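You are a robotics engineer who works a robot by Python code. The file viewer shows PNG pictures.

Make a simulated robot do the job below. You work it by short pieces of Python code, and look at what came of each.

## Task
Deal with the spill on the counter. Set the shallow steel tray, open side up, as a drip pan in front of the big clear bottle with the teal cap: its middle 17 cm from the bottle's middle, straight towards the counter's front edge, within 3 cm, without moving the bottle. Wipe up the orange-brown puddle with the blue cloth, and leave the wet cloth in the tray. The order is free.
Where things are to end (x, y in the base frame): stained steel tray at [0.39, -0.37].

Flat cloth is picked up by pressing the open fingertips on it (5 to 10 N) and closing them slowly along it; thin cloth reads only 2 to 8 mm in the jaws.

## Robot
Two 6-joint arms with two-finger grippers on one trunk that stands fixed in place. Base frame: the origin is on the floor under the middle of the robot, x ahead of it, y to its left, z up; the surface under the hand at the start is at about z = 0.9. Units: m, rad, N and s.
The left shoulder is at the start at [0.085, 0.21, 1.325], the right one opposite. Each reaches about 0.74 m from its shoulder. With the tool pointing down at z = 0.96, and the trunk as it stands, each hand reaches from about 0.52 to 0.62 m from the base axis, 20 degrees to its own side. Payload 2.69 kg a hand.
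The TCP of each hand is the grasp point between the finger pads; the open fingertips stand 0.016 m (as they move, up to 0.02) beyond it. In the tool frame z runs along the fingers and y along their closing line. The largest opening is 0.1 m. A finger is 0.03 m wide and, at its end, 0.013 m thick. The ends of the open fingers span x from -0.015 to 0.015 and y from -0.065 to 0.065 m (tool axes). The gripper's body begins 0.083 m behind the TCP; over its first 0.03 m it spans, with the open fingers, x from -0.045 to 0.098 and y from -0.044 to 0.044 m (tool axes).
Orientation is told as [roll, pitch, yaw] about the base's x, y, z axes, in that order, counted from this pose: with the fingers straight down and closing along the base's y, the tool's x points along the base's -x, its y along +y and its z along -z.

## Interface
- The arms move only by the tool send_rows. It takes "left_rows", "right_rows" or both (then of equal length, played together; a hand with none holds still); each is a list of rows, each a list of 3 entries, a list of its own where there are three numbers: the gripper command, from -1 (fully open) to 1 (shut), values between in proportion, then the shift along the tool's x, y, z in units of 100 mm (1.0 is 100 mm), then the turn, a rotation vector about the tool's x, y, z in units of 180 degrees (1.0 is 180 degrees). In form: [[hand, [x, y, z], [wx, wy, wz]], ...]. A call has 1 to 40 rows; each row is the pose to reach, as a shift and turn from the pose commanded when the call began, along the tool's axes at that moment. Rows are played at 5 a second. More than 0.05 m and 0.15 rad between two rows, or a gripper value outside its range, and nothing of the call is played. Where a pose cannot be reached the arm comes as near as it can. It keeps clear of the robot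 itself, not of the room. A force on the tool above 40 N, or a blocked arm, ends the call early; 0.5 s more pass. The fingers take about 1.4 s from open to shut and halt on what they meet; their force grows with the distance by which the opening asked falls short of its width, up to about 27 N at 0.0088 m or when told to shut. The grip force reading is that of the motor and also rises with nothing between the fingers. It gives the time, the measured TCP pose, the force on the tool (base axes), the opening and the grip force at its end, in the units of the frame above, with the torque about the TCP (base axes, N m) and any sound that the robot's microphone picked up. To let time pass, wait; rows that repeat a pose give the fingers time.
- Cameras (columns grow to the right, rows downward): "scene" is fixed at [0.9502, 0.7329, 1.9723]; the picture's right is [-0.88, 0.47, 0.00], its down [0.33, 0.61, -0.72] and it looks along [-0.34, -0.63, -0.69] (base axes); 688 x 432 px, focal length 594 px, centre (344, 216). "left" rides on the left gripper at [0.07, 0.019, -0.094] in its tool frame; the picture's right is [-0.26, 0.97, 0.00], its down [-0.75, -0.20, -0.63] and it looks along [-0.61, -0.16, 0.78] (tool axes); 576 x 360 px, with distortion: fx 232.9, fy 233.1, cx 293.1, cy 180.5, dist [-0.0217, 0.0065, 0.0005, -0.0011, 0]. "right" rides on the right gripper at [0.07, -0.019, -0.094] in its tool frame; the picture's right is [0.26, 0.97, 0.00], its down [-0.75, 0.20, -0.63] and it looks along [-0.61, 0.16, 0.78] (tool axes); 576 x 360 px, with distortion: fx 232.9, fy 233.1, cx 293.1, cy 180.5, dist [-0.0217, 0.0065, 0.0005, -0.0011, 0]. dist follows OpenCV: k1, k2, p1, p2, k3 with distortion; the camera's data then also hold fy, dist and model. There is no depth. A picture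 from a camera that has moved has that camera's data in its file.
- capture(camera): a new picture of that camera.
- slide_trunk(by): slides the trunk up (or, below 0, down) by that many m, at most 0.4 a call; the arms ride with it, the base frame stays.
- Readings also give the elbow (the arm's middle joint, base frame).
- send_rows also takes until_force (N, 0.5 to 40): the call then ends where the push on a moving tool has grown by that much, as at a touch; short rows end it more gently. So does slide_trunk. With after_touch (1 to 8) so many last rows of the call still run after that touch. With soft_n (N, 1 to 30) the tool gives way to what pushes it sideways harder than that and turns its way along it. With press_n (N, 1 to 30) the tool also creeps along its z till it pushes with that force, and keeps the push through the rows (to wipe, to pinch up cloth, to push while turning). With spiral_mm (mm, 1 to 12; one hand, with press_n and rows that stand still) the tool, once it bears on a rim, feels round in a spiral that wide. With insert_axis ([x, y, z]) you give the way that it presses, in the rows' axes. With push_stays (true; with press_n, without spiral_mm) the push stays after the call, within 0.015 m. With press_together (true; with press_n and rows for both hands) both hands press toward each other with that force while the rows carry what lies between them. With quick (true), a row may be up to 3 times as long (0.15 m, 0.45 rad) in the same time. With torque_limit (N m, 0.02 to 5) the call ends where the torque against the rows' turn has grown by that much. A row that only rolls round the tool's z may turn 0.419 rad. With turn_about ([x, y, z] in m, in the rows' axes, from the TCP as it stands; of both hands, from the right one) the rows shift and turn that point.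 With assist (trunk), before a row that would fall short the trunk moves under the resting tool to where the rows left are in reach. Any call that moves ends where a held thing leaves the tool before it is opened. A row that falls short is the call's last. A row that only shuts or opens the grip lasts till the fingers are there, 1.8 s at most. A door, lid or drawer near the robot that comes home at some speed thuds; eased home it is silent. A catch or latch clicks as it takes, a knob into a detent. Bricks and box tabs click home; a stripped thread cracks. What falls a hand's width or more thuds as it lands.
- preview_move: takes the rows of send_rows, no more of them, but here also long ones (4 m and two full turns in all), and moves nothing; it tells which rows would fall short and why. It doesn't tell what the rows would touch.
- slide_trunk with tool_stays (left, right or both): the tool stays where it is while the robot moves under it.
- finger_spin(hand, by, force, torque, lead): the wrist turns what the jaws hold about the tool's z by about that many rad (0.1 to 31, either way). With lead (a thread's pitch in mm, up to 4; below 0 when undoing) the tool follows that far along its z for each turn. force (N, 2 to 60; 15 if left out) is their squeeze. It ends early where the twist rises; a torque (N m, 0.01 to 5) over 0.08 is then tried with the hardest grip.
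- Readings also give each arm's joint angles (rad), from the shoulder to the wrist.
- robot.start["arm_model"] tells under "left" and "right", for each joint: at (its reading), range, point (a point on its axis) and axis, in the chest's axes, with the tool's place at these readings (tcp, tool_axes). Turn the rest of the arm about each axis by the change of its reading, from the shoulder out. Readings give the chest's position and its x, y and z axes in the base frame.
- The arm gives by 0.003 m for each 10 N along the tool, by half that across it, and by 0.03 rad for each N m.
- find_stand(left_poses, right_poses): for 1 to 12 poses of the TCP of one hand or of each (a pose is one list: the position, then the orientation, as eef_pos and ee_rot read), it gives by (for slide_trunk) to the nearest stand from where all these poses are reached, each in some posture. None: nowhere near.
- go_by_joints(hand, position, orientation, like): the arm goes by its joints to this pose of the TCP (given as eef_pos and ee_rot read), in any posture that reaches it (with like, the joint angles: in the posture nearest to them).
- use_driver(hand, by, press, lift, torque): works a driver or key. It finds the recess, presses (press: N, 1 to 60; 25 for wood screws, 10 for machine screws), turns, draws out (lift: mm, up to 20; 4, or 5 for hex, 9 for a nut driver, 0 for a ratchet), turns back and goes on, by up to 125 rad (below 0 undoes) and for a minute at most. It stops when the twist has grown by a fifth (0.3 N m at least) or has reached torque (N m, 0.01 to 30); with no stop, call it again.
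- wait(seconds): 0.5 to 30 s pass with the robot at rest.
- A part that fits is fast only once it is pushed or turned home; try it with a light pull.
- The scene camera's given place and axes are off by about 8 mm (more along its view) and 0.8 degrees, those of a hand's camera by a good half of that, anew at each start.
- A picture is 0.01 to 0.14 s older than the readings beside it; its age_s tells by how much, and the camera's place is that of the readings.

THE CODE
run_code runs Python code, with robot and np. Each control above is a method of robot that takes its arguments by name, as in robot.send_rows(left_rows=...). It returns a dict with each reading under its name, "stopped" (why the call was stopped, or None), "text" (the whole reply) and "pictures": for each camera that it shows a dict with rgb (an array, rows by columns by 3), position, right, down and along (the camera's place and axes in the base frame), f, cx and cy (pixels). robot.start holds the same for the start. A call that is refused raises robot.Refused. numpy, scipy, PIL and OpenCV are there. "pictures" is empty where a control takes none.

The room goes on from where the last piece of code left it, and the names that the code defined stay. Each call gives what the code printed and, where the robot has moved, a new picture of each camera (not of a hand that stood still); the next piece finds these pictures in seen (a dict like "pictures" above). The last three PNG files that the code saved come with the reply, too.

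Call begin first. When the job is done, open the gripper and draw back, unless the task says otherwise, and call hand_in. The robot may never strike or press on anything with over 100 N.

Request:
begin()

```text
The code runs in /workdir/runs/start0.
time_s: 0.0
left_eef_pos: [0.5332, 0.3827, 1.1172]
left_ee_rot: [-0.002, -0.002, 0.0]
left_ft_force: [0.1, 0.1, 0.2]
left_ft_torque: [0.0, 0.02, 0.0]
left_grip_width: 0.0999
left_finger_force: 0.0
left_joint angles: [0.942, 0.806, 0.0, 0.93, -2.519, 1.995, 2.948]
left_elbow: [0.304, 0.3769, 1.2456]
right_eef_pos: [0.2804, -0.35, 1.1195]
right_ee_rot: [-0.001, 0.0, -0.001]
right_ft_force: [0.3, 0.2, -1.3]
right_ft_torque: [0.0, 0.02, -0.01]
right_grip_width: 0.1001
right_finger_force: 0.2
right_joint angles: [-0.019, 1.63, 0.0, 2.133, -1.531, 1.524, -2.587]
right_elbow: [0.0972, -0.5003, 1.3312]
trunk travel left (down, up): [-0.875, 0.065]
chest position: [-0.0003, 0.0003, 1.3177]
chest axes: [[1.0, 0.0, -0.0001], [0.0, 1.0, 0.0], [0.0001, 0.0, 1.0]]
at 0 s; pictures: scene, right, left
```

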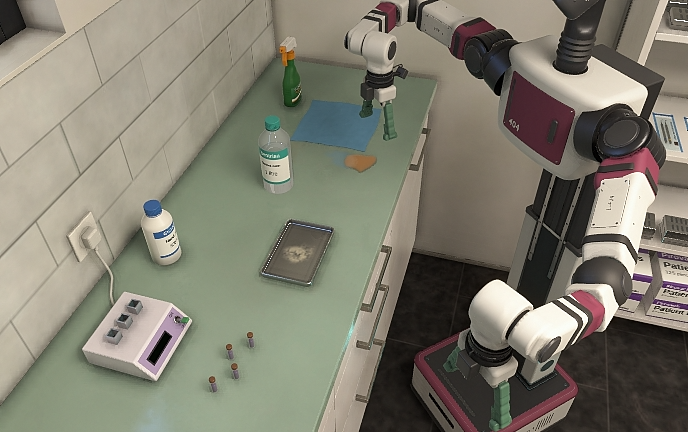

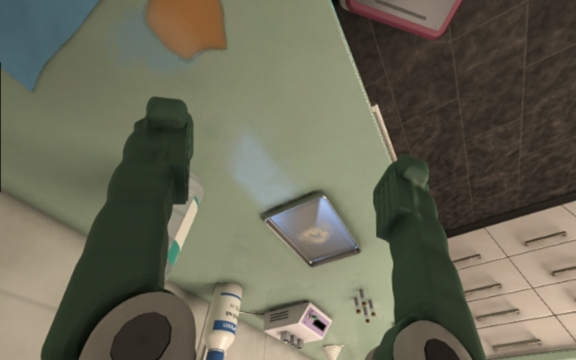

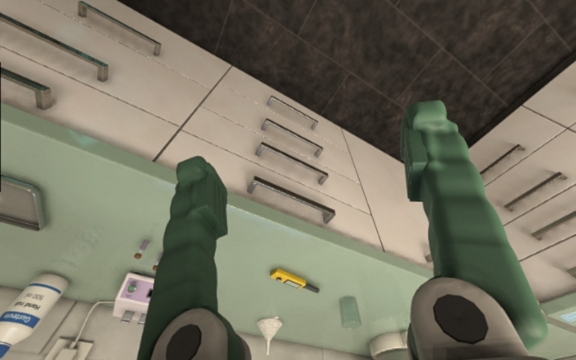

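```python
import numpy as np, cv2
from PIL import Image
print(robot.start.keys())
P=robot.start['pictures']
for k,v in P.items():
    print(k,{a:b for a,b in v.items() if a!='rgb'})
print(robot.start['arm_model'])
def save(pic,name,s=2,crop=None):
    im=pic['rgb']
    if crop: im=im[crop[1]:crop[3],crop[0]:crop[2]]
    im=cv2.resize(np.ascontiguousarray(im),None,fx=s,fy=s,interpolation=cv2.INTER_CUBIC)
    Image.fromarray(im).save(name)
def ray(pic,u,v):
    fx=pic['f']; fy=pic.get('fy',fx)
    if pic.get('dist') is not None:
        K=np.array([[fx,0,pic['cx']],[0,fy,pic['cy']],[0,0,1]])
        x,y=cv2.undistortPoints(np.array([[[u,v]]],float),K,np.array(pic['dist'],float))[0,0]
    else:
        x=(u-pic['cx'])/fx;y=(v-pic['cy'])/fy
    d=x*np.array(pic['right'])+y*np.array(pic['down'])+np.array(pic['along'])
    return np.array(pic['position']),d/np.linalg.norm(d)
def hit(pic,u,v,z=0.9):
    o,d=ray(pic,u,v); return o+d*(z-o[2])/d[2]
def proj(pic,p):
    p=np.array(p,float)-np.array(pic['position'])
    c=np.array([p@pic['right'],p@pic['down'],p@pic['along']])
    fx=pic['f']; fy=pic.get('fy',fx)
    K=np.array([[fx,0,pic['cx']],[0,fy,pic['cy']],[0,0,1]])
    d=np.array(pic['dist'],float) if pic.get('dist') is not None else np.zeros(5)
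    return cv2.projectPoints(c[None],np.zeros(3),np.zeros(3),K,d)[0][0,0]
S=P['scene']
for n,(u,v) in dict(bottle=(278,184),tray=(297,252),t1=(290,220),t2=(334,229),t3=(310,286),t4=(260,275),pud=(360,161),c1=(314,100),c2=(383,108),c3=(366,151),c4=(291,139),e1=(437,80),e2=(320,425),spray=(292,102),white=(167,256)).items():
    print(n,hit(S,u,v).round(3))
save(S,'a.png',4,(230,30,460,300))
save(P['right'],'b.png',2)
```

```text
dict_keys(['stopped', 'text', 'time_s', 'left_eef_pos', 'left_ee_rot', 'left_ft_force', 'left_ft_torque', 'left_grip_width', 'left_finger_force', 'left_joint angles', 'left_elbow', 'right_eef_pos', 'right_ee_rot', 'right_ft_force', 'right_ft_torque', 'right_grip_width', 'right_finger_force', 'right_joint angles', 'right_elbow', 'trunk travel left (down, up)', 'chest position', 'chest axes', 'pictures', 'arm_model'])
scene {'position': array([0.9502, 0.7329, 1.9723]), 'right': array([-0.8816,  0.472 ,  0.    ]), 'down': array([ 0.3276,  0.6119, -0.7199]), 'along': array([-0.3398, -0.6346, -0.6941]), 'f': 593.5, 'cx': 344.0, 'cy': 216.0, 'age_s': 0.102}
right {'position': array([ 0.2101, -0.368 ,  1.2123]), 'right': array([-2.600e-01,  9.656e-01, -1.000e-04]), 'down': array([0.7501, 0.2019, 0.6298]), 'along': array([ 0.6081,  0.1637, -0.7768]), 'f': 232.9, 'cx': 293.1, 'cy': 180.5, 'fy': 233.1, 'dist': array([-0.0217,  0.0065,  0.0005, -0.0011,  0.    ]), 'model': 'radial', 'age_s': 0.114}
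left {'position': array([0.4626, 0.4033, 1.212 ]), 'right': array([ 0.2579,  0.9662, -0.0017]), 'down': array([ 0.7491, -0.1989,  0.6318]), 'along': array([ 0.6101, -0.1642, -0.7751]), 'f': 232.9, 'cx': 293.1, 'cy': 180.5, 'fy': 233.1, 'dist': array([-0.0217,  0.0065,  0.0005, -0.0011,  0.    ]), 'model': 'radial', 'age_s': 0.124}
{'left': {'at': [0.94283, 0.80634, 0.0, 0.93061, -2.51851, 1.99491, 2.94804], 'range': [[-1.15192, 2.96706], [-0.40143, 2.56563], [0.0, 0.0], [0.03491, 2.51327], [-2.86234, 2.86234], [-2.00713, 2.00713], [-3.00197, 3.00197]], 'point': [[0.0698, 0.148, 0.0001], [0.0852, 0.21, 0.0075], [0.1462, 0.263, -0.0224], [0.3049, 0.3803, -0.0711], [0.3782, 0.4111, -0.0604], [0.5322, 0.3833, 0.0057], [0.5323, 0.3833, -0.0493]], 'axis': [[0.0, -0.9553, -0.2955], [0.5873, -0.2391, 0.7732], [0.0, 0.0, 0.0], [0.3925, -0.7513, -0.5305], [-0.8938, -0.1757, -0.4125], [-0.1923, 0.9813, -0.0013], [-0.0014, 0.0011, 1.0]], 'slides': [False, False, False, False, False, False, False], 'tcp': [0.5325, 0.3831, -0.1993], 'tool_axes': [[-1.0, 0.0001, -0.0014], [0.0001, 1.0, -0.0011], [0.0014, -0.0011, -1.0]]}, 'right': {'at': [-0.0192, 1.63031, 0.0, 2.13227, -1.53048, 1.52385, -2.58675], 'range': [[-1.15192, 2.96706], [-0.40143, 2.56563], [0.0, 0.0], [0.03491, 2.51327], [-2.86234, 2.86234], [-2.00713, 2.00713], [-3.00197, 3.00197]], 'point': [[0.0698, -0.148, 0.0001], [0.0694, -0.2122, 0.0001], [0.0691, -0.2984, 0.0052], [0.0957, -0.4995, 0.0167], [0.1741, -0.4832, 0.0143], [0.28, -0.3506, 0.0067], [0.28, -0.3506, -0.0483]], 'axis': [[0.0, -0.9553, 0.2955], [-0.9998, 0.0057, 0.0182], [0.0, 0.0, 0.0], [0.0185, 0.0594, 0.9981], [0.8488, 0.5267, -0.047], [-0.5273, 0.8497, -0.0004], [0.0001, -0.0004, -1.0]], 'slides': [False, False, False, False, False, False, False], 'tcp': [0.28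, -0.3506, -0.1983], 'tool_axes': [[-1.0, -0.0007, -0.0001], [-0.0007, 1.0, -0.0004], [0.0001, -0.0004, -1.0]]}}
bottle [ 0.526 -0.445  0.9  ]
tray [ 0.587 -0.19   0.9  ]
t1 [ 0.555 -0.3    0.9  ]
t2 [ 0.47  -0.217  0.9  ]
t3 [ 0.605 -0.079  0.9  ]
t4 [ 0.695 -0.164  0.9  ]
pud [ 0.277 -0.427  0.9  ]
c1 [ 0.254 -0.775  0.9  ]
c2 [ 0.079 -0.629  0.9  ]
c3 [ 0.238 -0.459  0.9  ]
c4 [ 0.408 -0.617  0.9  ]
e1 [-0.17  -0.687  0.9  ]
e2 [0.737 0.237 0.9  ]
spray [ 0.322 -0.798  0.9  ]
white [ 0.871 -0.327  0.9  ]
at 0 s; pictures: a.png, b.png
```

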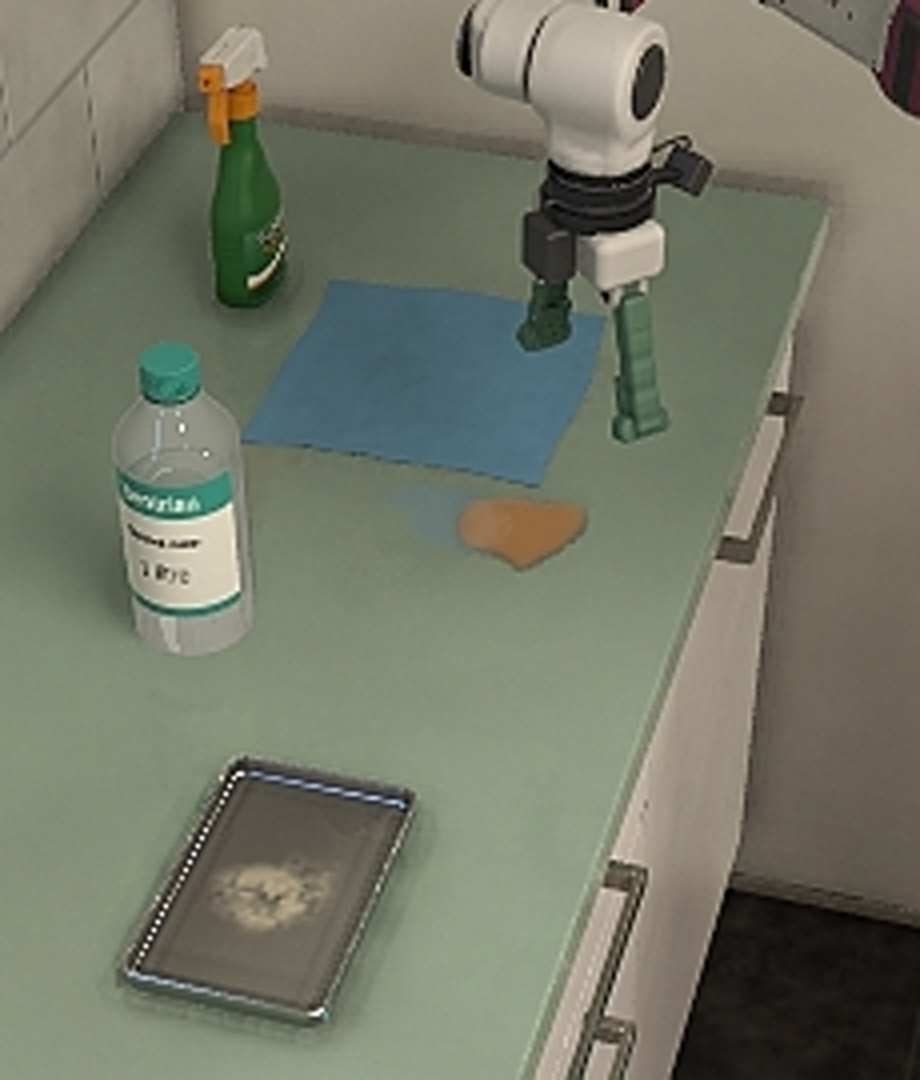

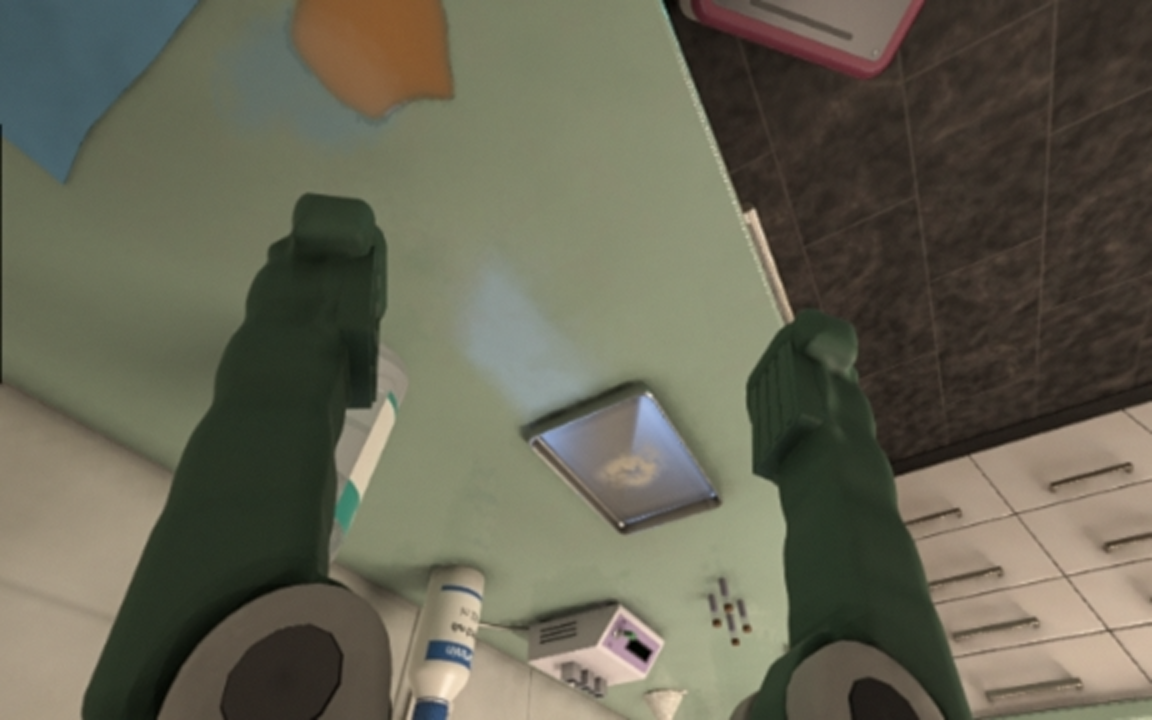

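```python
from scipy.spatial.transform import Rotation as Ro, Slerp
R0=np.diag([-1.,1,-1])
def Rof(rpy): return Ro.from_euler('xyz',rpy).as_matrix()@R0
def rpyof(R): return Ro.from_matrix(R@R0.T).as_euler('xyz')
def tri(obs):
    A=np.zeros((3,3));b=np.zeros(3)
    rs=[ray(*o) for o in obs]
    for o,d in rs:
        M=np.eye(3)-np.outer(d,d);A+=M;b+=M@o
    p=np.linalg.solve(A,b)
    return p,[round(float(np.linalg.norm(np.cross(p-o,d))),4) for o,d in rs]
Rr=P['right']
for n,a,b in [('t1',(289,219.5),(262,216)),('t2',(334,228),(321,191)),('t3',(311,284),(360,251)),('t4',(260,273),(311,266)),('c4',(291,140),(32,91))]:
    print(n,tri([(S,*a),(Rr,*b)]),hit(Rr,*b).round(3))
print([hit(Rr,*p).round(3) for p in [(332,0),(372,108),(227,49),(188,60),(147,20),(222,0)]])
last=robot.start
cmd={h:[np.array(last[h+'_eef_pos']),Rof(last[h+'_ee_rot'])] for h in ('left','right')}
grip={'left':-1,'right':-1}
def mkrows(h,way,g=None,step=0.03,astep=0.12):
    p0,Rs=cmd[h]; rows=[]; pp,Rp=p0,Rs
    g=grip[h] if g is None else g
    for p,R in way:
        p=np.array(p,float); R=Rp if R is None else (Rof(R) if np.shape(R)==(3,) else R)
        rv=Ro.from_matrix(Rp.T@R).as_rotvec()
        n=max(1,int(np.ceil(max(np.linalg.norm(p-pp)/step,np.linalg.norm(rv)/astep))))
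        for i in range(1,n+1):
            q=pp+(p-pp)*i/n; Q=Rp@Ro.from_rotvec(rv*i/n).as_matrix()
            rows.append([float(g),(Rs.T@(q-p0)*10).tolist(),(Ro.from_matrix(Rs.T@Q).as_rotvec()/np.pi).tolist()])
        pp,Rp=p,R
    return rows,pp,Rp
def show(r,h='right'):
    print('stop:',r['stopped'],'| pos',np.round(r[h+'_eef_pos'],4),'rot',r[h+'_ee_rot'],'F',r[h+'_ft_force'],'T',r[h+'_ft_torque'],'w',r[h+'_grip_width'],'gf',r[h+'_finger_force'],'elbow',r[h+'_elbow'],'q',r[h+'_joint angles'])
def prev(way,h='right',**k):
    rows,_,_=mkrows(h,way,**k); print(len(rows),robot.preview_move(**{h+'_rows':rows})['text'])
def mv(way,h='right',g=None,step=0.03,astep=0.12,hold=0,verbose=False,**k):
    global last
    rows,p,R=mkrows(h,way,g,step,astep); rows+= [rows[-1]]*hold
    r=robot.send_rows(**{h+'_rows':rows},**k); last=r
    if g is not None: grip[h]=g
    pm=np.array(r[h+'_eef_pos'])
    if r['stopped'] or k.get('press_n') or k.get('soft_n') or np.linalg.norm(pm-p)>0.005:
        cmd[h]=[pm,Rof(r[h+'_ee_rot'])]
    else: cmd[h]=[p,R]
    if verbose: print(r['text'])
    else: show(r,h)
    return r
prev([([0.25,-0.40,1.15],[0,0,-0.8])])
prev([([0.36,-0.30,1.15],[0,0,-0.8])])
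```

```text
t1 (array([ 0.55675979, -0.32870899,  0.88874831]), [0.0124, 0.0124]) [ 0.557 -0.338  0.9  ]
t2 (array([ 0.46746429, -0.23859987,  0.88807394]), [0.0079, 0.0079]) [ 0.465 -0.248  0.9  ]
t3 (array([ 0.60628057, -0.09361112,  0.89853516]), [0.0108, 0.0108]) [ 0.616 -0.099  0.9  ]
t4 (array([ 0.69607991, -0.1831073 ,  0.89746003]), [0.0101, 0.0101]) [ 0.705 -0.189  0.9  ]
c4 (array([ 0.39614982, -0.66880851,  0.88043084]), [0.0202, 0.0202]) [ 0.397 -0.677  0.9  ]
[array([ 0.204, -0.326,  0.9  ]), array([ 0.301, -0.23 ,  0.9  ]), array([ 0.28, -0.43,  0.9 ]), array([ 0.305, -0.476,  0.9  ]), array([ 0.274, -0.52 ,  0.9  ]), array([ 0.235, -0.44 ,  0.9  ])]
7 right hand would fall short: row 2, 3, 4, 5, 6, 7 (row 2: the arm can't take that pose from this posture; short by 0.011 m and 0.122 rad; the last pose is in reach with the trunk moved by -0.3 m; with assist the robot looks for a place from which the rows are in reach)
7 right hand would fall short: row 4, 5, 6, 7 (row 4: joint 5 at its end (1 is at the shoulder); short by 0.009 m and 0.052 rad; no clear posture reaches the last pose from here; it does with the tool turned by [0.262, 0.0, 0.0] rad about the base axes; with assist the robot looks for a place from which the rows are in reach)
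at 0 s; pictures: scene
```

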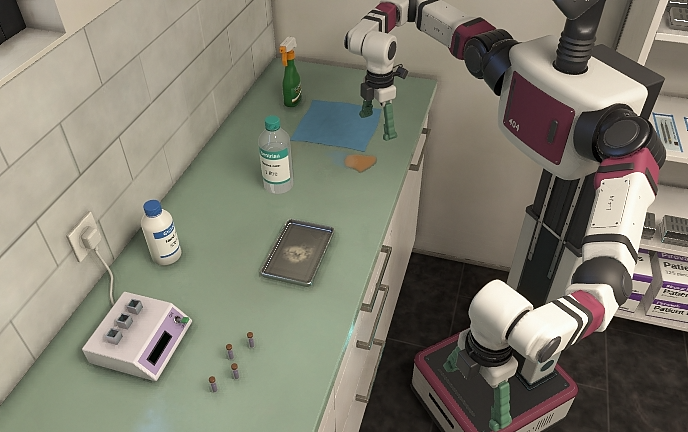

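```python
from scipy.optimize import least_squares
AM=robot.start['arm_model']
def fk(h,q,chest=None,allp=False):
    m=AM[h]; chest=np.array(last['chest position']) if chest is None else np.array(chest)
    R=np.eye(3);t=np.zeros(3);pts=[]
    for i in range(7):
        a=np.array(m['axis'][i]);p=np.array(m['point'][i])
        pts.append(R@p+t+chest)
        if np.linalg.norm(a)<.5: continue
        Ri=Ro.from_rotvec(a/np.linalg.norm(a)*(q[i]-m['at'][i])).as_matrix()
        t=R@(p-Ri@p)+t;R=R@Ri
    out=(R@np.array(m['tcp'])+t+chest,R@np.array(m['tool_axes']).T)
    return out+(pts,) if allp else out
idx=[0,1,3,4,5,6]
def ik(h,p,rpy,q0=None,dz=0):
    R=Rof(rpy) if np.shape(rpy)==(3,) else rpy; m=AM[h]; rg=np.array(m['range'])[idx]
    q0=np.array(last[h+'_joint angles'] if q0 is None else q0,float)
    ch=np.array(last['chest position'])+[0,0,dz]
    def f(x):
        q=np.zeros(7);q[idx]=x;a,B=fk(h,q,ch)
        return np.r_[a-p,0.2*Ro.from_matrix(B@R.T).as_rotvec()]
    s=least_squares(f,np.clip(q0[idx],rg[:,0]+1e-3,rg[:,1]-1e-3),bounds=(rg[:,0],rg[:,1]))
    q=np.zeros(7);q[idx]=s.x
    return q.round(2),round(float(np.linalg.norm(s.fun)),4),fk(h,q,ch,True)[2][3].round(2)
for dz in (0,-0.1):
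  for p in [(0.28,-0.35,1.12),(0.25,-0.4,1.12),(0.24,-0.63,1.1),(0.24,-0.63,0.91),(0.27,-0.47,0.92),(0.39,-0.37,0.91),(0.58,-0.21,0.91),(0.52,-0.28,0.91),(0.54,-0.17,0.91)]:
    for yaw in (-0.8,):
        print(dz,p,yaw,*ik('right',np.array(p),[0,0,yaw],dz=dz))
```

```text
0 (0.28, -0.35, 1.12) -0.8 [-0.01  1.63  0.    2.13 -1.53  1.53 -1.78] 0.0 [ 0.1  -0.5   1.33]
0 (0.25, -0.4, 1.12) -0.8 [-0.28  1.88  0.    2.01 -1.41  1.29 -1.97] 0.0298 [ 0.09 -0.49  1.4 ]
0 (0.24, -0.63, 1.1) -0.8 [-0.51  1.75  0.    1.03 -1.18  1.29 -3.  ] 0.0174 [ 0.07 -0.5   1.36]
0 (0.24, -0.63, 0.91) -0.8 [-0.18  1.2   0.    0.89 -1.82  1.16 -3.  ] 0.0217 [ 0.06 -0.48  1.21]
0 (0.27, -0.47, 0.92) -0.8 [-0.25  1.14  0.    1.52 -1.98  1.31 -2.47] 0.0 [ 0.04 -0.47  1.2 ]
0 (0.39, -0.37, 0.91) -0.8 [ 0.2   0.73  0.    1.43 -2.42  1.66 -2.37] 0.0 [ 0.15 -0.4   1.11]
0 (0.58, -0.21, 0.91) -0.8 [ 1.08  0.29  0.    0.13 -2.83  1.2  -2.44] 0.0074 [ 0.35 -0.24  1.22]
0 (0.52, -0.28, 0.91) -0.8 [ 0.68  0.43  0.    0.88 -2.74  1.59 -2.42] 0.0 [ 0.28 -0.31  1.14]
0 (0.54, -0.17, 0.91) -0.8 [ 0.81  0.22  0.    0.75 -2.86  1.54 -2.29] 0.0071 [ 0.31 -0.24  1.15]
-0.1 (0.28, -0.35, 1.12) -0.8 [ 0.23  1.83  0.    2.05 -1.24  1.68 -1.81] 0.0084 [ 0.1  -0.49  1.3 ]
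-0.1 (0.25, -0.4, 1.12) -0.8 [ 0.17  1.85  0.    1.92 -1.27  1.78 -1.96] 0.0448 [ 0.1  -0.49  1.3 ]
-0.1 (0.24, -0.63, 1.1) -0.8 [-0.22  1.84  0.    0.86 -1.3   1.67 -3.  ] 0.0361 [ 0.09 -0.49  1.29]
-0.1 (0.24, -0.63, 0.91) -0.8 [-0.35  1.47  0.    1.01 -1.49  1.24 -3.  ] 0.0092 [ 0.05 -0.5   1.19]
-0.1 (0.27, -0.47, 0.92) -0.8 [-0.41  1.57  0.    1.69 -1.59  1.18 -2.34] 0.0 [ 0.05 -0.5   1.22]
-0.1 (0.39, -0.37, 0.91) -0.8 [ 0.28  0.92  0.    1.63 -2.2   1.88 -2.21] 0.0 [ 0.17 -0.43  1.06]
-0.1 (0.58, -0.21, 0.91) -0.8 [ 1.01  0.35  0.    0.7  -2.81  1.72 -2.33] 0.0 [ 0.34 -0.26  1.11]
-0.1 (0.52, -0.28, 0.91) -0.8 [ 0.73  0.52  0.    1.16 -2.65  1.91 -2.33] 0.0 [ 0.29 -0.33  1.06]
-0.1 (0.54, -0.17, 0.91) -0.8 [ 0.85  0.26  0.    1.09 -2.85  1.92 -2.21] 0.0 [ 0.32 -0.25  1.06]
at 0 s; pictures: none, as the robot has not moved
```

```python
p=cmd['right'][0].copy()
prev([(p,[0,0,-0.6]),(p,[0,0,-1.6])])
mv([(p,[0,0,-0.6])],hold=2)
V1=robot.capture(camera='right')['pictures']['right']
mv([(p,[0,0,-1.6])],hold=2)
V2=robot.capture(camera='right')['pictures']['right']
save(V1,'a.png',2);save(V2,'b.png',2)
```

```text
14 every row is in reach
stop: None | pos [ 0.2803 -0.3498  1.1198] rot [-0.003, 0.0, -0.604] F [0.4, 0.0, -0.8] T [-0.02, -0.03, 0.02] w 0.1001 gf 0.0 elbow [0.0965, -0.4981, 1.3327] q [-0.016, 1.627, 0.0, 2.133, -1.531, 1.531, -1.983]
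stop: None | pos [ 0.2805 -0.3502  1.1193] rot [-0.003, 0.0, -1.601] F [-0.3, 0.5, 0.1] T [0.01, 0.0, -0.02] w 0.1001 gf 0.0 elbow [0.0969, -0.4999, 1.3321] q [-0.016, 1.623, 0.0, 2.129, -1.532, 1.534, -0.99]
at 4 s; pictures: scene, right, a.png, b.png
```

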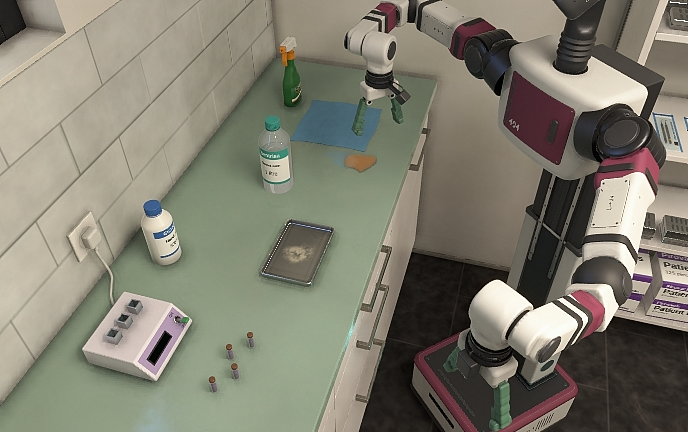

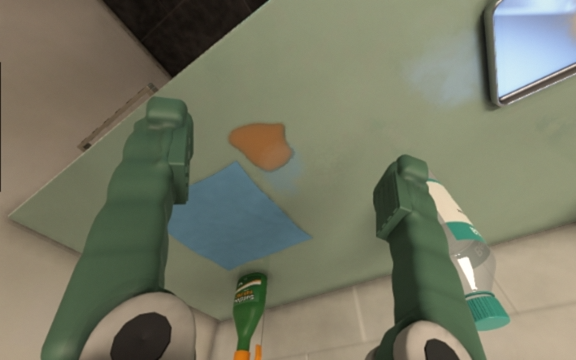

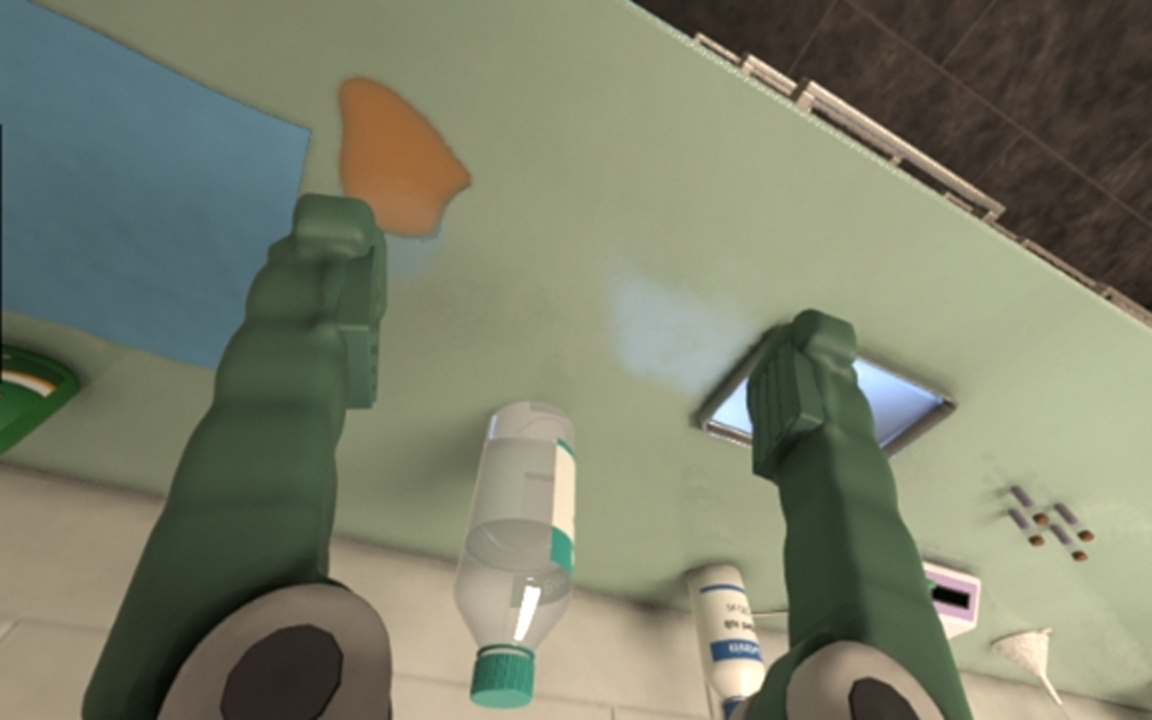

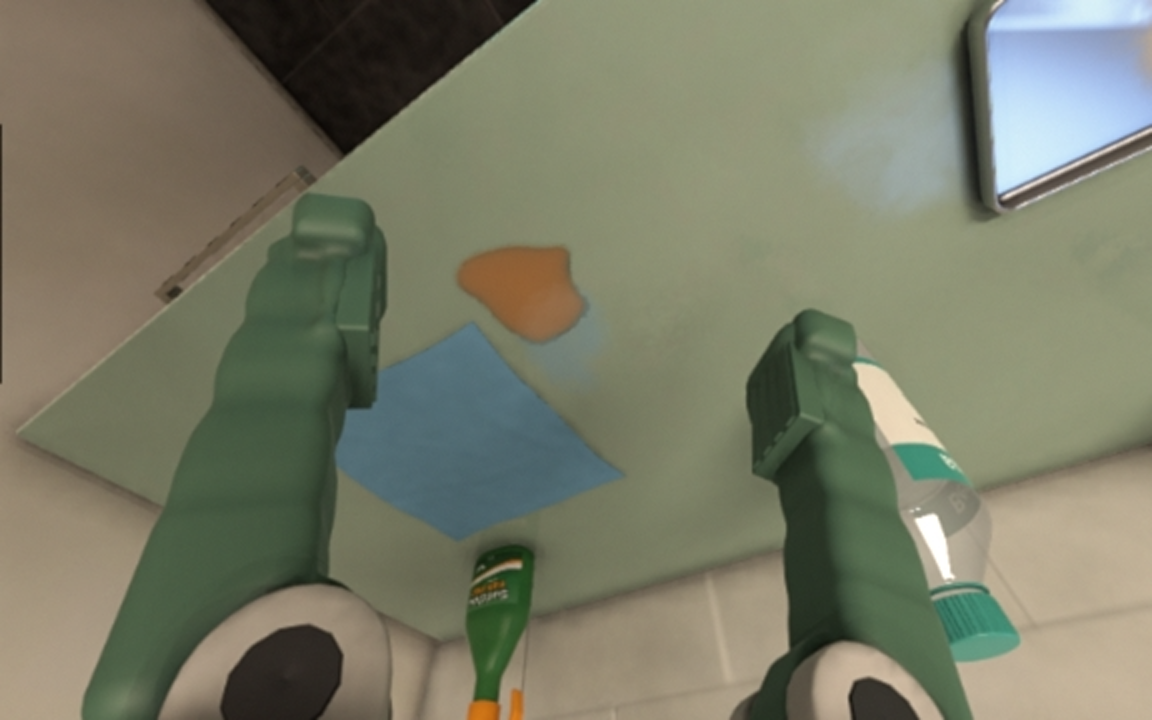

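```python
def projN(pic,Pn):
    Pn=Pn-np.array(pic['position'])
    x=Pn@pic['right'];y=Pn@pic['down'];z=Pn@pic['along']
    x=x/z;y=y/z
    if pic.get('dist') is not None:
        k1,k2,p1,p2,k3=pic['dist'];r2=x*x+y*y;f=1+k1*r2+k2*r2*r2
        x,y=x*f+2*p1*x*y+p2*(r2+2*x*x),y*f+p1*(r2+2*y*y)+2*p2*x*y
    u=pic['f']*x+pic['cx'];v=pic.get('fy',pic['f'])*y+pic['cy']
    u[z<=0.01]=-99
    return u,v
def ortho(pic,z=0.9,xr=(0.0,0.8),yr=(-0.9,0.0),res=0.001,gridstep=0.1):
    xs=np.arange(xr[0],xr[1],res);ys=np.arange(yr[1],yr[0],-res)
    X,Y=np.meshgrid(xs,ys);u,v=projN(pic,np.stack([X,Y,np.full_like(X,z)],-1))
    im=cv2.remap(np.ascontiguousarray(pic['rgb']),u.astype('f4'),v.astype('f4'),cv2.INTER_CUBIC)
    if gridstep:
      for x in np.arange(np.ceil(xr[0]/gridstep-1e-6)*gridstep,xr[1],gridstep):
        c=int(round((x-xr[0])/res));cv2.line(im,(c,0),(c,im.shape[0]),(255,255,0),1);cv2.putText(im,'%.2f'%x,(c+2,12),0,0.4,(255,0,0),1)
      for y in np.arange(np.ceil(yr[0]/gridstep-1e-6)*gridstep,yr[1],gridstep):
        c=int(round((yr[1]-y)/res));cv2.line(im,(0,c),(im.shape[1],c),(255,255,0),1);cv2.putText(im,'%.2f'%y,(2,c-2),0,0.4,(255,0,0),1)
    return im
Image.fromarray(np.hstack([ortho(V1),ortho(V2)])).save('a.png')
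Image.fromarray(np.hstack([ortho(Rr),ortho(S)])).save('b.png')
print(tri([(V1,155,65),(V2,237,161)]),tri([(V1,235,90),(V2,284,124),(Rr,227,49)]))
print('cap',tri([(V1,251,346),(V2,494,322),(S,272,120)]))
```

```text
(array([ 0.21928517, -0.52784396,  0.87057495]), [0.0, 0.0]) (array([ 0.28444852, -0.43533063,  0.88141501]), [0.002, 0.0009, 0.0012])
cap (array([ 0.51573735, -0.47712744,  1.11314143]), [0.012, 0.0096, 0.02])
at 4 s; pictures: a.png, b.png
```

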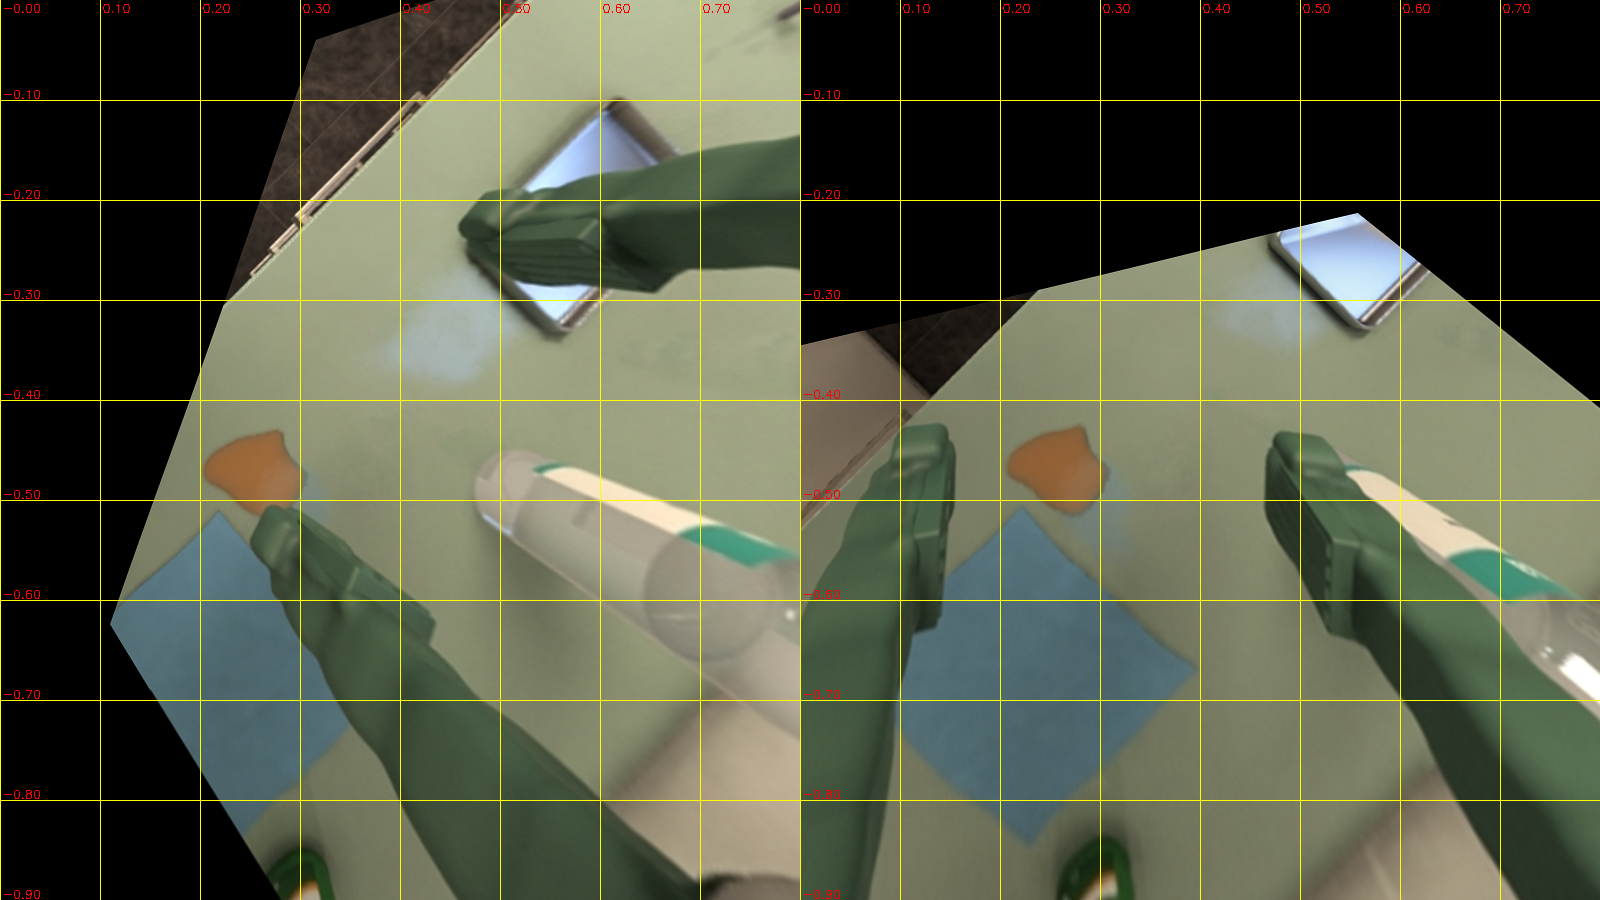

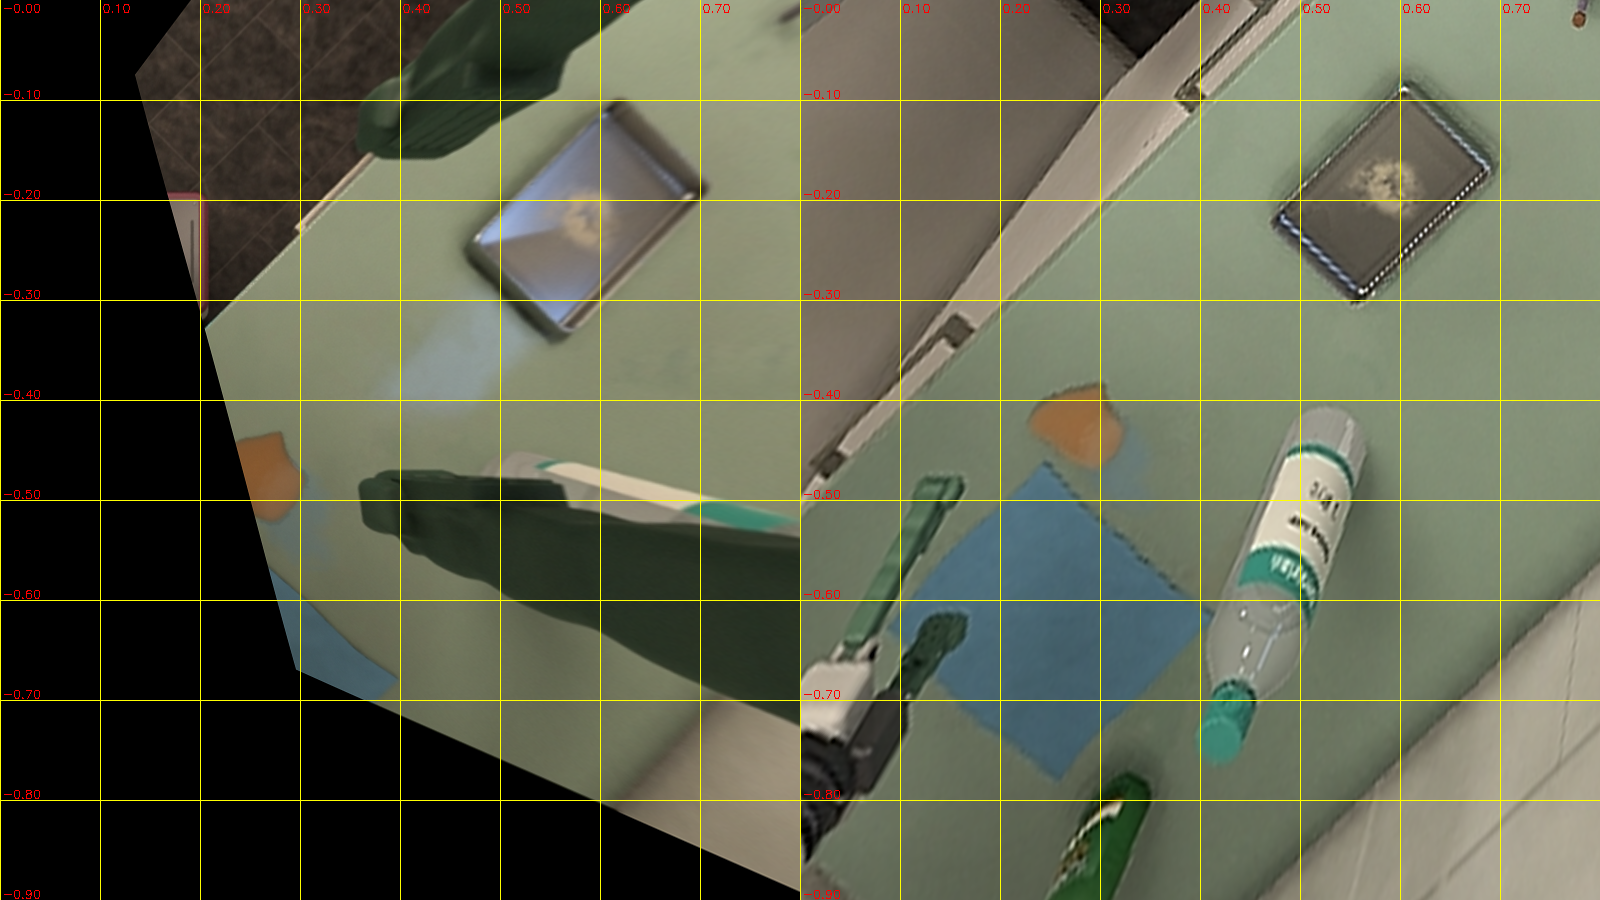

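```python
U=np.array([1,1,0])/2**.5; N=np.array([-1,1,0])/2**.5
def W(u,n,z): return u*U+n*N+np.array([0,0,z])
def un(p): p=np.array(p); return np.round([p@U,p@N,p[2]],4)
for dz in (0,-0.06):
  for nm,(u,n) in dict(cloth=(-.318,-.636),pud=(-.153,-.514),pudf=(-.153,-.45),goal=(.014,-.537),mid=(.12,-.537),midfront=(.12,-.475),tray=(.258,-.569),trayfront=(.258,-.505),traynear=(.158,-.569)).items():
    for z in (0.915,1.09):
        print(dz,nm,z,*ik('right',W(u,n,z),[0,0,-2.356],dz=dz))
```

```text
0 cloth 0.915 [ 0.24  1.16  0.    0.07 -1.84  1.19 -2.12] 0.0 [ 0.14 -0.47  1.21]
0 cloth 1.09 [-0.32  1.61  0.    0.72 -1.3   1.41 -1.75] 0.0 [ 0.07 -0.5   1.33]
0 pud 0.915 [-0.31  1.15  0.    1.53 -1.97  1.26 -0.92] 0.0 [ 0.03 -0.47  1.2 ]
0 pud 1.09 [-0.51  1.88  0.    1.68 -1.29  1.15 -0.83] 0.0294 [ 0.09 -0.49  1.39]
0 pudf 0.915 [-0.49  1.18  0.    1.8  -2.02  1.2  -0.71] 0.0 [-0.   -0.47  1.22]
0 pudf 1.09 [-0.5   1.9   0.    1.99 -1.47  1.15 -0.46] 0.0492 [ 0.09 -0.49  1.4 ]
0 goal 0.915 [ 0.2   0.74  0.    1.45 -2.41  1.67 -0.81] 0.0 [ 0.15 -0.4   1.12]
0 goal 1.09 [ 0.41  1.06  0.    1.69 -2.01  2.01 -0.54] 0.001 [ 0.18 -0.45  1.2 ]
0 mid 0.915 [ 0.46  0.5   0.    1.26 -2.66  1.73 -0.8 ] 0.0 [ 0.23 -0.34  1.11]
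0 mid 1.09 [ 0.6   0.77  0.    1.55 -2.25  2.01 -0.57] 0.0296 [ 0.25 -0.39  1.17]
0 midfront 0.915 [ 0.32  0.4   0.    1.55 -2.73  1.86 -0.7 ] 0.0 [ 0.19 -0.32  1.08]
0 midfront 1.09 [ 0.48  0.77  0.    1.83 -2.12  2.01 -0.36] 0.0437 [ 0.22 -0.4   1.15]
0 tray 0.915 [ 1.09  0.31  0.    0.13 -2.82  1.21 -0.9 ] 0.0093 [ 0.35 -0.24  1.22]
0 tray 1.09 [ 1.11  0.42  0.    0.78 -2.77  1.91 -0.77] 0.0 [ 0.36 -0.27  1.24]
0 trayfront 0.915 [ 0.8   0.23  0.    0.79 -2.86  1.57 -0.73] 0.006 [ 0.31 -0.24  1.15]
0 trayfront 1.09 [ 0.99  0.34  0.    1.05 -2.73  2.01 -0.63] 0.0229 [ 0.34 -0.26  1.2 ]
0 traynear 0.915 [ 0.65  0.46  0.    0.93 -2.72  1.61 -0.87] 0.0 [ 0.27 -0.32  1.13]
0 traynear 1.09 [ 0.8   0.65  0.    1.24 -2.47  2.01 -0.73] 0.02 [ 0.3  -0.35  1.19]
-0.06 cloth 0.915 [-0.04  1.31  0.    0.51 -1.66  1.32 -1.85] 0.0 [ 0.09 -0.49  1.18]
-0.06 cloth 1.09 [-0.73  1.86  0.    0.74 -0.82  1.36 -1.83] 0.0001 [ 0.07 -0.49  1.33]
-0.06 pud 0.915 [-0.4   1.4   0.    1.66 -1.76  1.21 -0.82] 0.0 [ 0.04 -0.49  1.21]
-0.06 pud 1.09 [-0.27  1.88  0.    1.61 -1.28  1.47 -0.83] 0.0474 [ 0.09 -0.49  1.34]
-0.06 pudf 0.915 [-0.62  1.52  0.    1.93 -1.79  1.02 -0.57] 0.0 [ 0.02 -0.5   1.25]
-0.06 pudf 1.09 [-0.21  1.88  0.    1.97 -1.39  1.51 -0.44] 0.069 [ 0.09 -0.49  1.34]
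-0.06 goal 0.915 [ 0.24  0.85  0.    1.58 -2.28  1.81 -0.71] 0.0 [ 0.16 -0.42  1.08]
-0.06 goal 1.09 [ 0.47  1.2   0.    1.71 -1.82  2.01 -0.48] 0.0126 [ 0.18 -0.47  1.19]
-0.06 mid 0.915 [ 0.51  0.56  0.    1.4  -2.58  1.91 -0.73] 0.0 [ 0.24 -0.35  1.06]
-0.06 mid 1.09 [ 0.65  0.9   0.    1.61 -2.06  2.01 -0.48] 0.047 [ 0.25 -0.42  1.15]
-0.06 midfront 0.915 [ 0.38  0.49  0.    1.68 -2.6   2.01 -0.6 ] 0.0058 [ 0.21 -0.34  1.03]
-0.06 midfront 1.09 [ 0.56  0.92  0.    1.87 -1.91  2.01 -0.24] 0.056 [ 0.23 -0.42  1.13]
-0.06 tray 0.915 [ 1.05  0.34  0.    0.47 -2.82  1.53 -0.84] 0.0 [ 0.35 -0.26  1.16]
-0.06 tray 1.09 [ 1.23  0.45  0.    0.75 -2.75  2.01 -0.77] 0.0033 [ 0.36 -0.27  1.22]
-0.06 trayfront 0.915 [ 0.81  0.25  0.    1.02 -2.86  1.81 -0.68] 0.001 [ 0.31 -0.25  1.09]
-0.06 trayfront 1.09 [ 1.27  0.37  0.    0.68 -2.75  2.01 -0.7 ] 0.045 [ 0.37 -0.24  1.22]
-0.06 traynear 0.915 [ 0.68  0.51  0.    1.11 -2.66  1.81 -0.81] 0.0 [ 0.28 -0.33  1.09]
-0.06 traynear 1.09 [ 0.84  0.75  0.    1.3  -2.31  2.01 -0.67] 0.0438 [ 0.29 -0.37  1.15]
at 4 s; pictures: none, as the robot has not moved
```

```python
way=[([0.33,-0.33,1.07],[0,0,-1.2]),(W(0.12,-0.50,1.01),[0,0,-0.785])]
prev(way)
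mv(way,hold=2)
V3=robot.capture(camera='right')['pictures']['right']
save(V3,'a.png',2)
Image.fromarray(ortho(V3,xr=(0.35,0.75),yr=(-0.55,-0.05),res=0.0005,gridstep=0.05)).save('b.png')
```

```text
9 right hand would fall short: row 5, 6, 7, 8, 9 (row 5: joint 5 at its end (1 is at the shoulder); short by 0.011 m and 0.035 rad; the last pose is in reach with the trunk moved by 0.05 m; with assist the robot looks for a place from which the rows are in reach)
stop: None | pos [ 0.3429 -0.3246  1.0615] rot [0.009, -0.001, -1.144] F [-0.1, 0.4, 0.8] T [0.0, -0.04, -0.01] w 0.1001 gf 0.0 elbow [0.163, -0.4509, 1.1758] q [0.269, 0.991, 0.0, 1.965, -2.012, 2.014, -1.548]
at 5 s; pictures: scene, right, a.png, b.png
```

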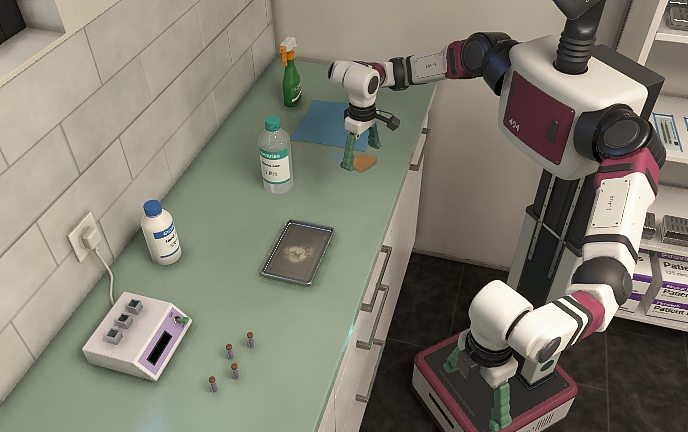

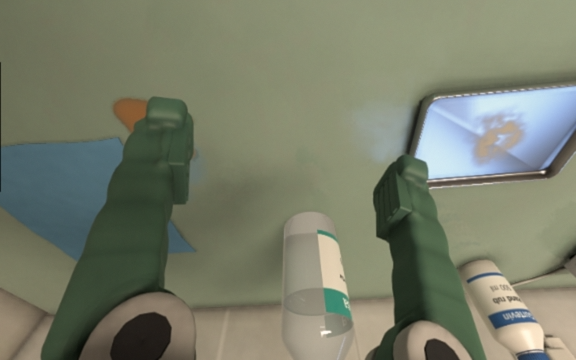

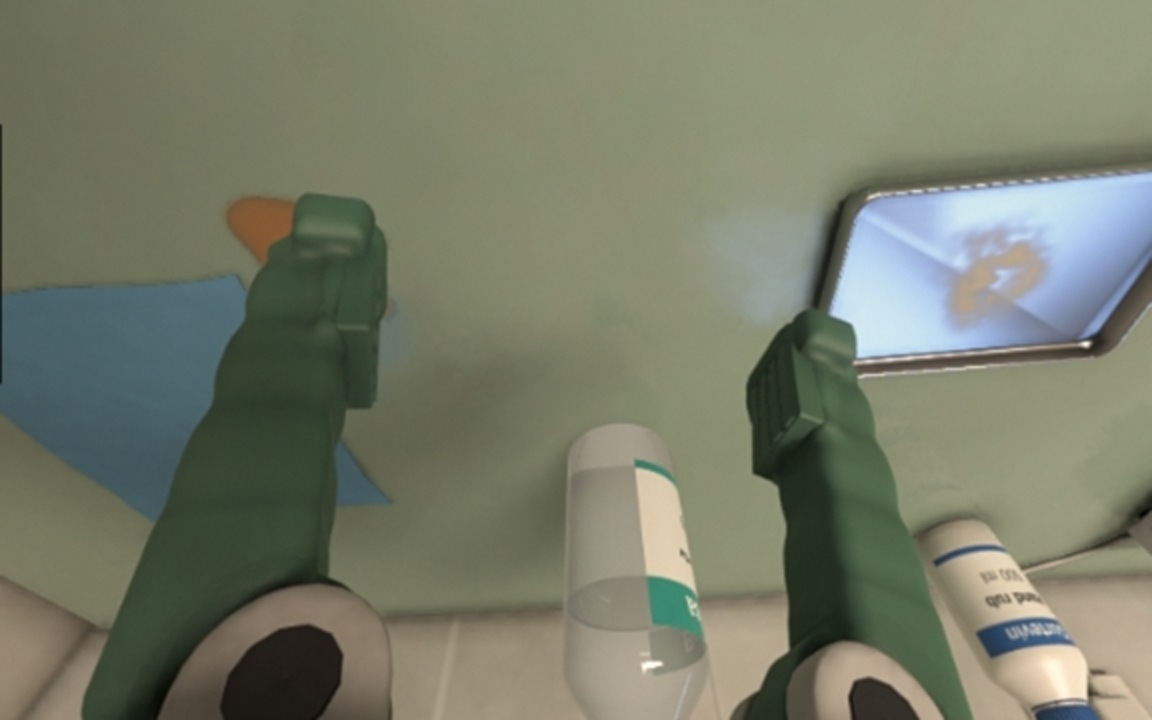

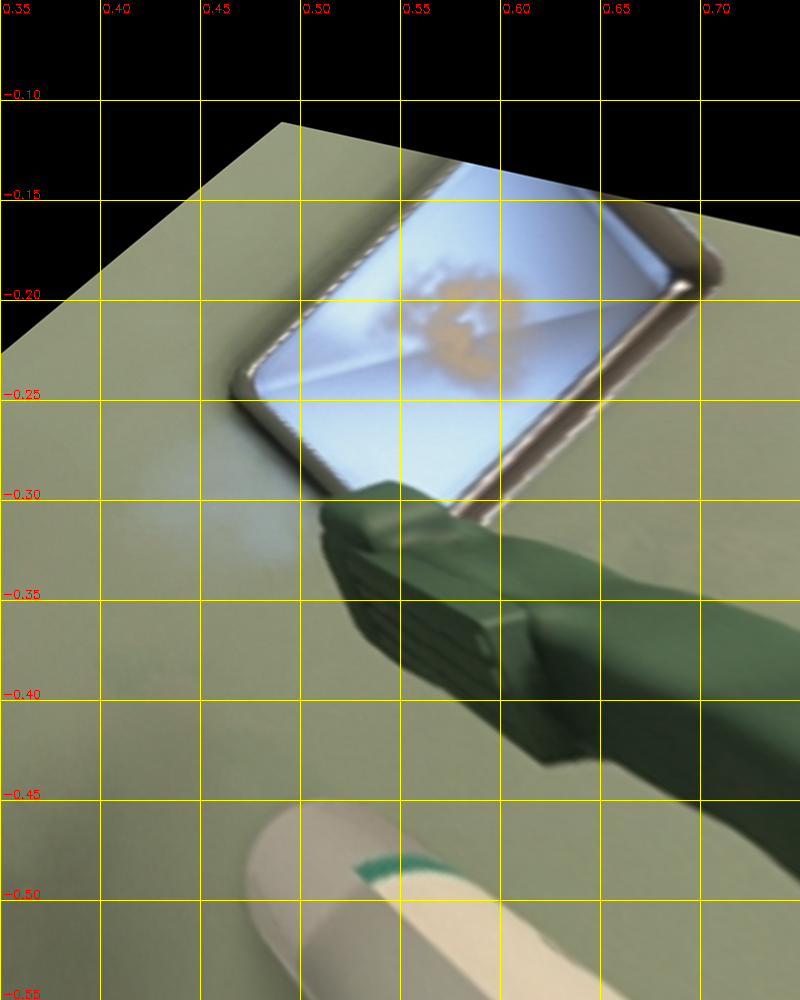

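```python
def go(way,h='right',g=None,step=0.03,astep=0.12,**k):
    rows,_,_=mkrows(h,way,g,step,astep); t=robot.preview_move(**{h+'_rows':rows})['text']
    if 'every row is in reach' not in t: raise RuntimeError(t)
    return mv(way,h,g,step,astep,**k)
go([(W(0.03,-0.51,1.0),[0,0,-1.0]),(W(0.09,-0.53,0.97),[0,0,-0.785])],g=0.2,hold=4)
V4=robot.capture(camera='right')['pictures']['right']
save(V4,'a.png',2)
go([(W(0.09,-0.53,0.94),[0,0,-0.785])],hold=1)
go([(W(0.09,-0.53,0.895),[0,0,-0.785])],step=0.002,until_force=3,verbose=True)
```

```text
stop: None | pos [ 0.4388 -0.3124  0.9677] rot [-0.001, 0.004, -0.781] F [-0.6, -0.1, 0.8] T [0.0, 0.05, 0.01] w 0.04 gf 0.0 elbow [0.2107, -0.3695, 1.1182] q [0.415, 0.627, 0.0, 1.484, -2.506, 1.899, -2.286]
stop: None | pos [ 0.4392 -0.3108  0.9372] rot [-0.001, 0.006, -0.781] F [0.7, -0.2, -0.2] T [0.01, -0.04, -0.01] w 0.04 gf 0.0 elbow [0.2088, -0.3618, 1.1081] q [0.387, 0.581, 0.0, 1.421, -2.56, 1.819, -2.328]
time_s: 11.4
left_eef_pos: [0.5325, 0.3826, 1.118]
left_ee_rot: [-0.002, 0.0, 0.0]
left_ft_force: [0.2, 0.5, 0.0]
left_ft_torque: [-0.02, 0.03, -0.01]
left_grip_width: 0.0999
left_finger_force: 0.0
left_joint angles: [0.942, 0.806, 0.0, 0.929, -2.519, 1.995, 2.948]
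left_elbow: [0.304, 0.3769, 1.2456]
right_eef_pos: [0.4384, -0.3103, 0.9198]
right_ee_rot: [-0.001, 0.004, -0.781]
right_ft_force: [-0.5, -0.3, 0.8]
right_ft_torque: [0.04, -0.02, -0.01]
right_grip_width: 0.04
right_finger_force: 0.1
right_joint angles: [0.374, 0.559, 0.0, 1.381, -2.588, 1.768, -2.351]
right_elbow: [0.2032, -0.3568, 1.1013]
right joints allow a turn about the tool's z of: [5.236, -0.524]
trunk travel left (down, up): [-0.875, 0.065]
chest position: [0.0004, -0.0003, 1.3171]
chest axes: [[1.0, 0.0, 0.0], [0.0, 1.0, -0.0002], [0.0, 0.0002, 1.0]]
stopped in row 12 (right hand): the force on the tool changed by as much as was asked; the commanded pose now lies on the row's line, as far along as the tool got
at 11 s; pictures: scene, right, a.png
```

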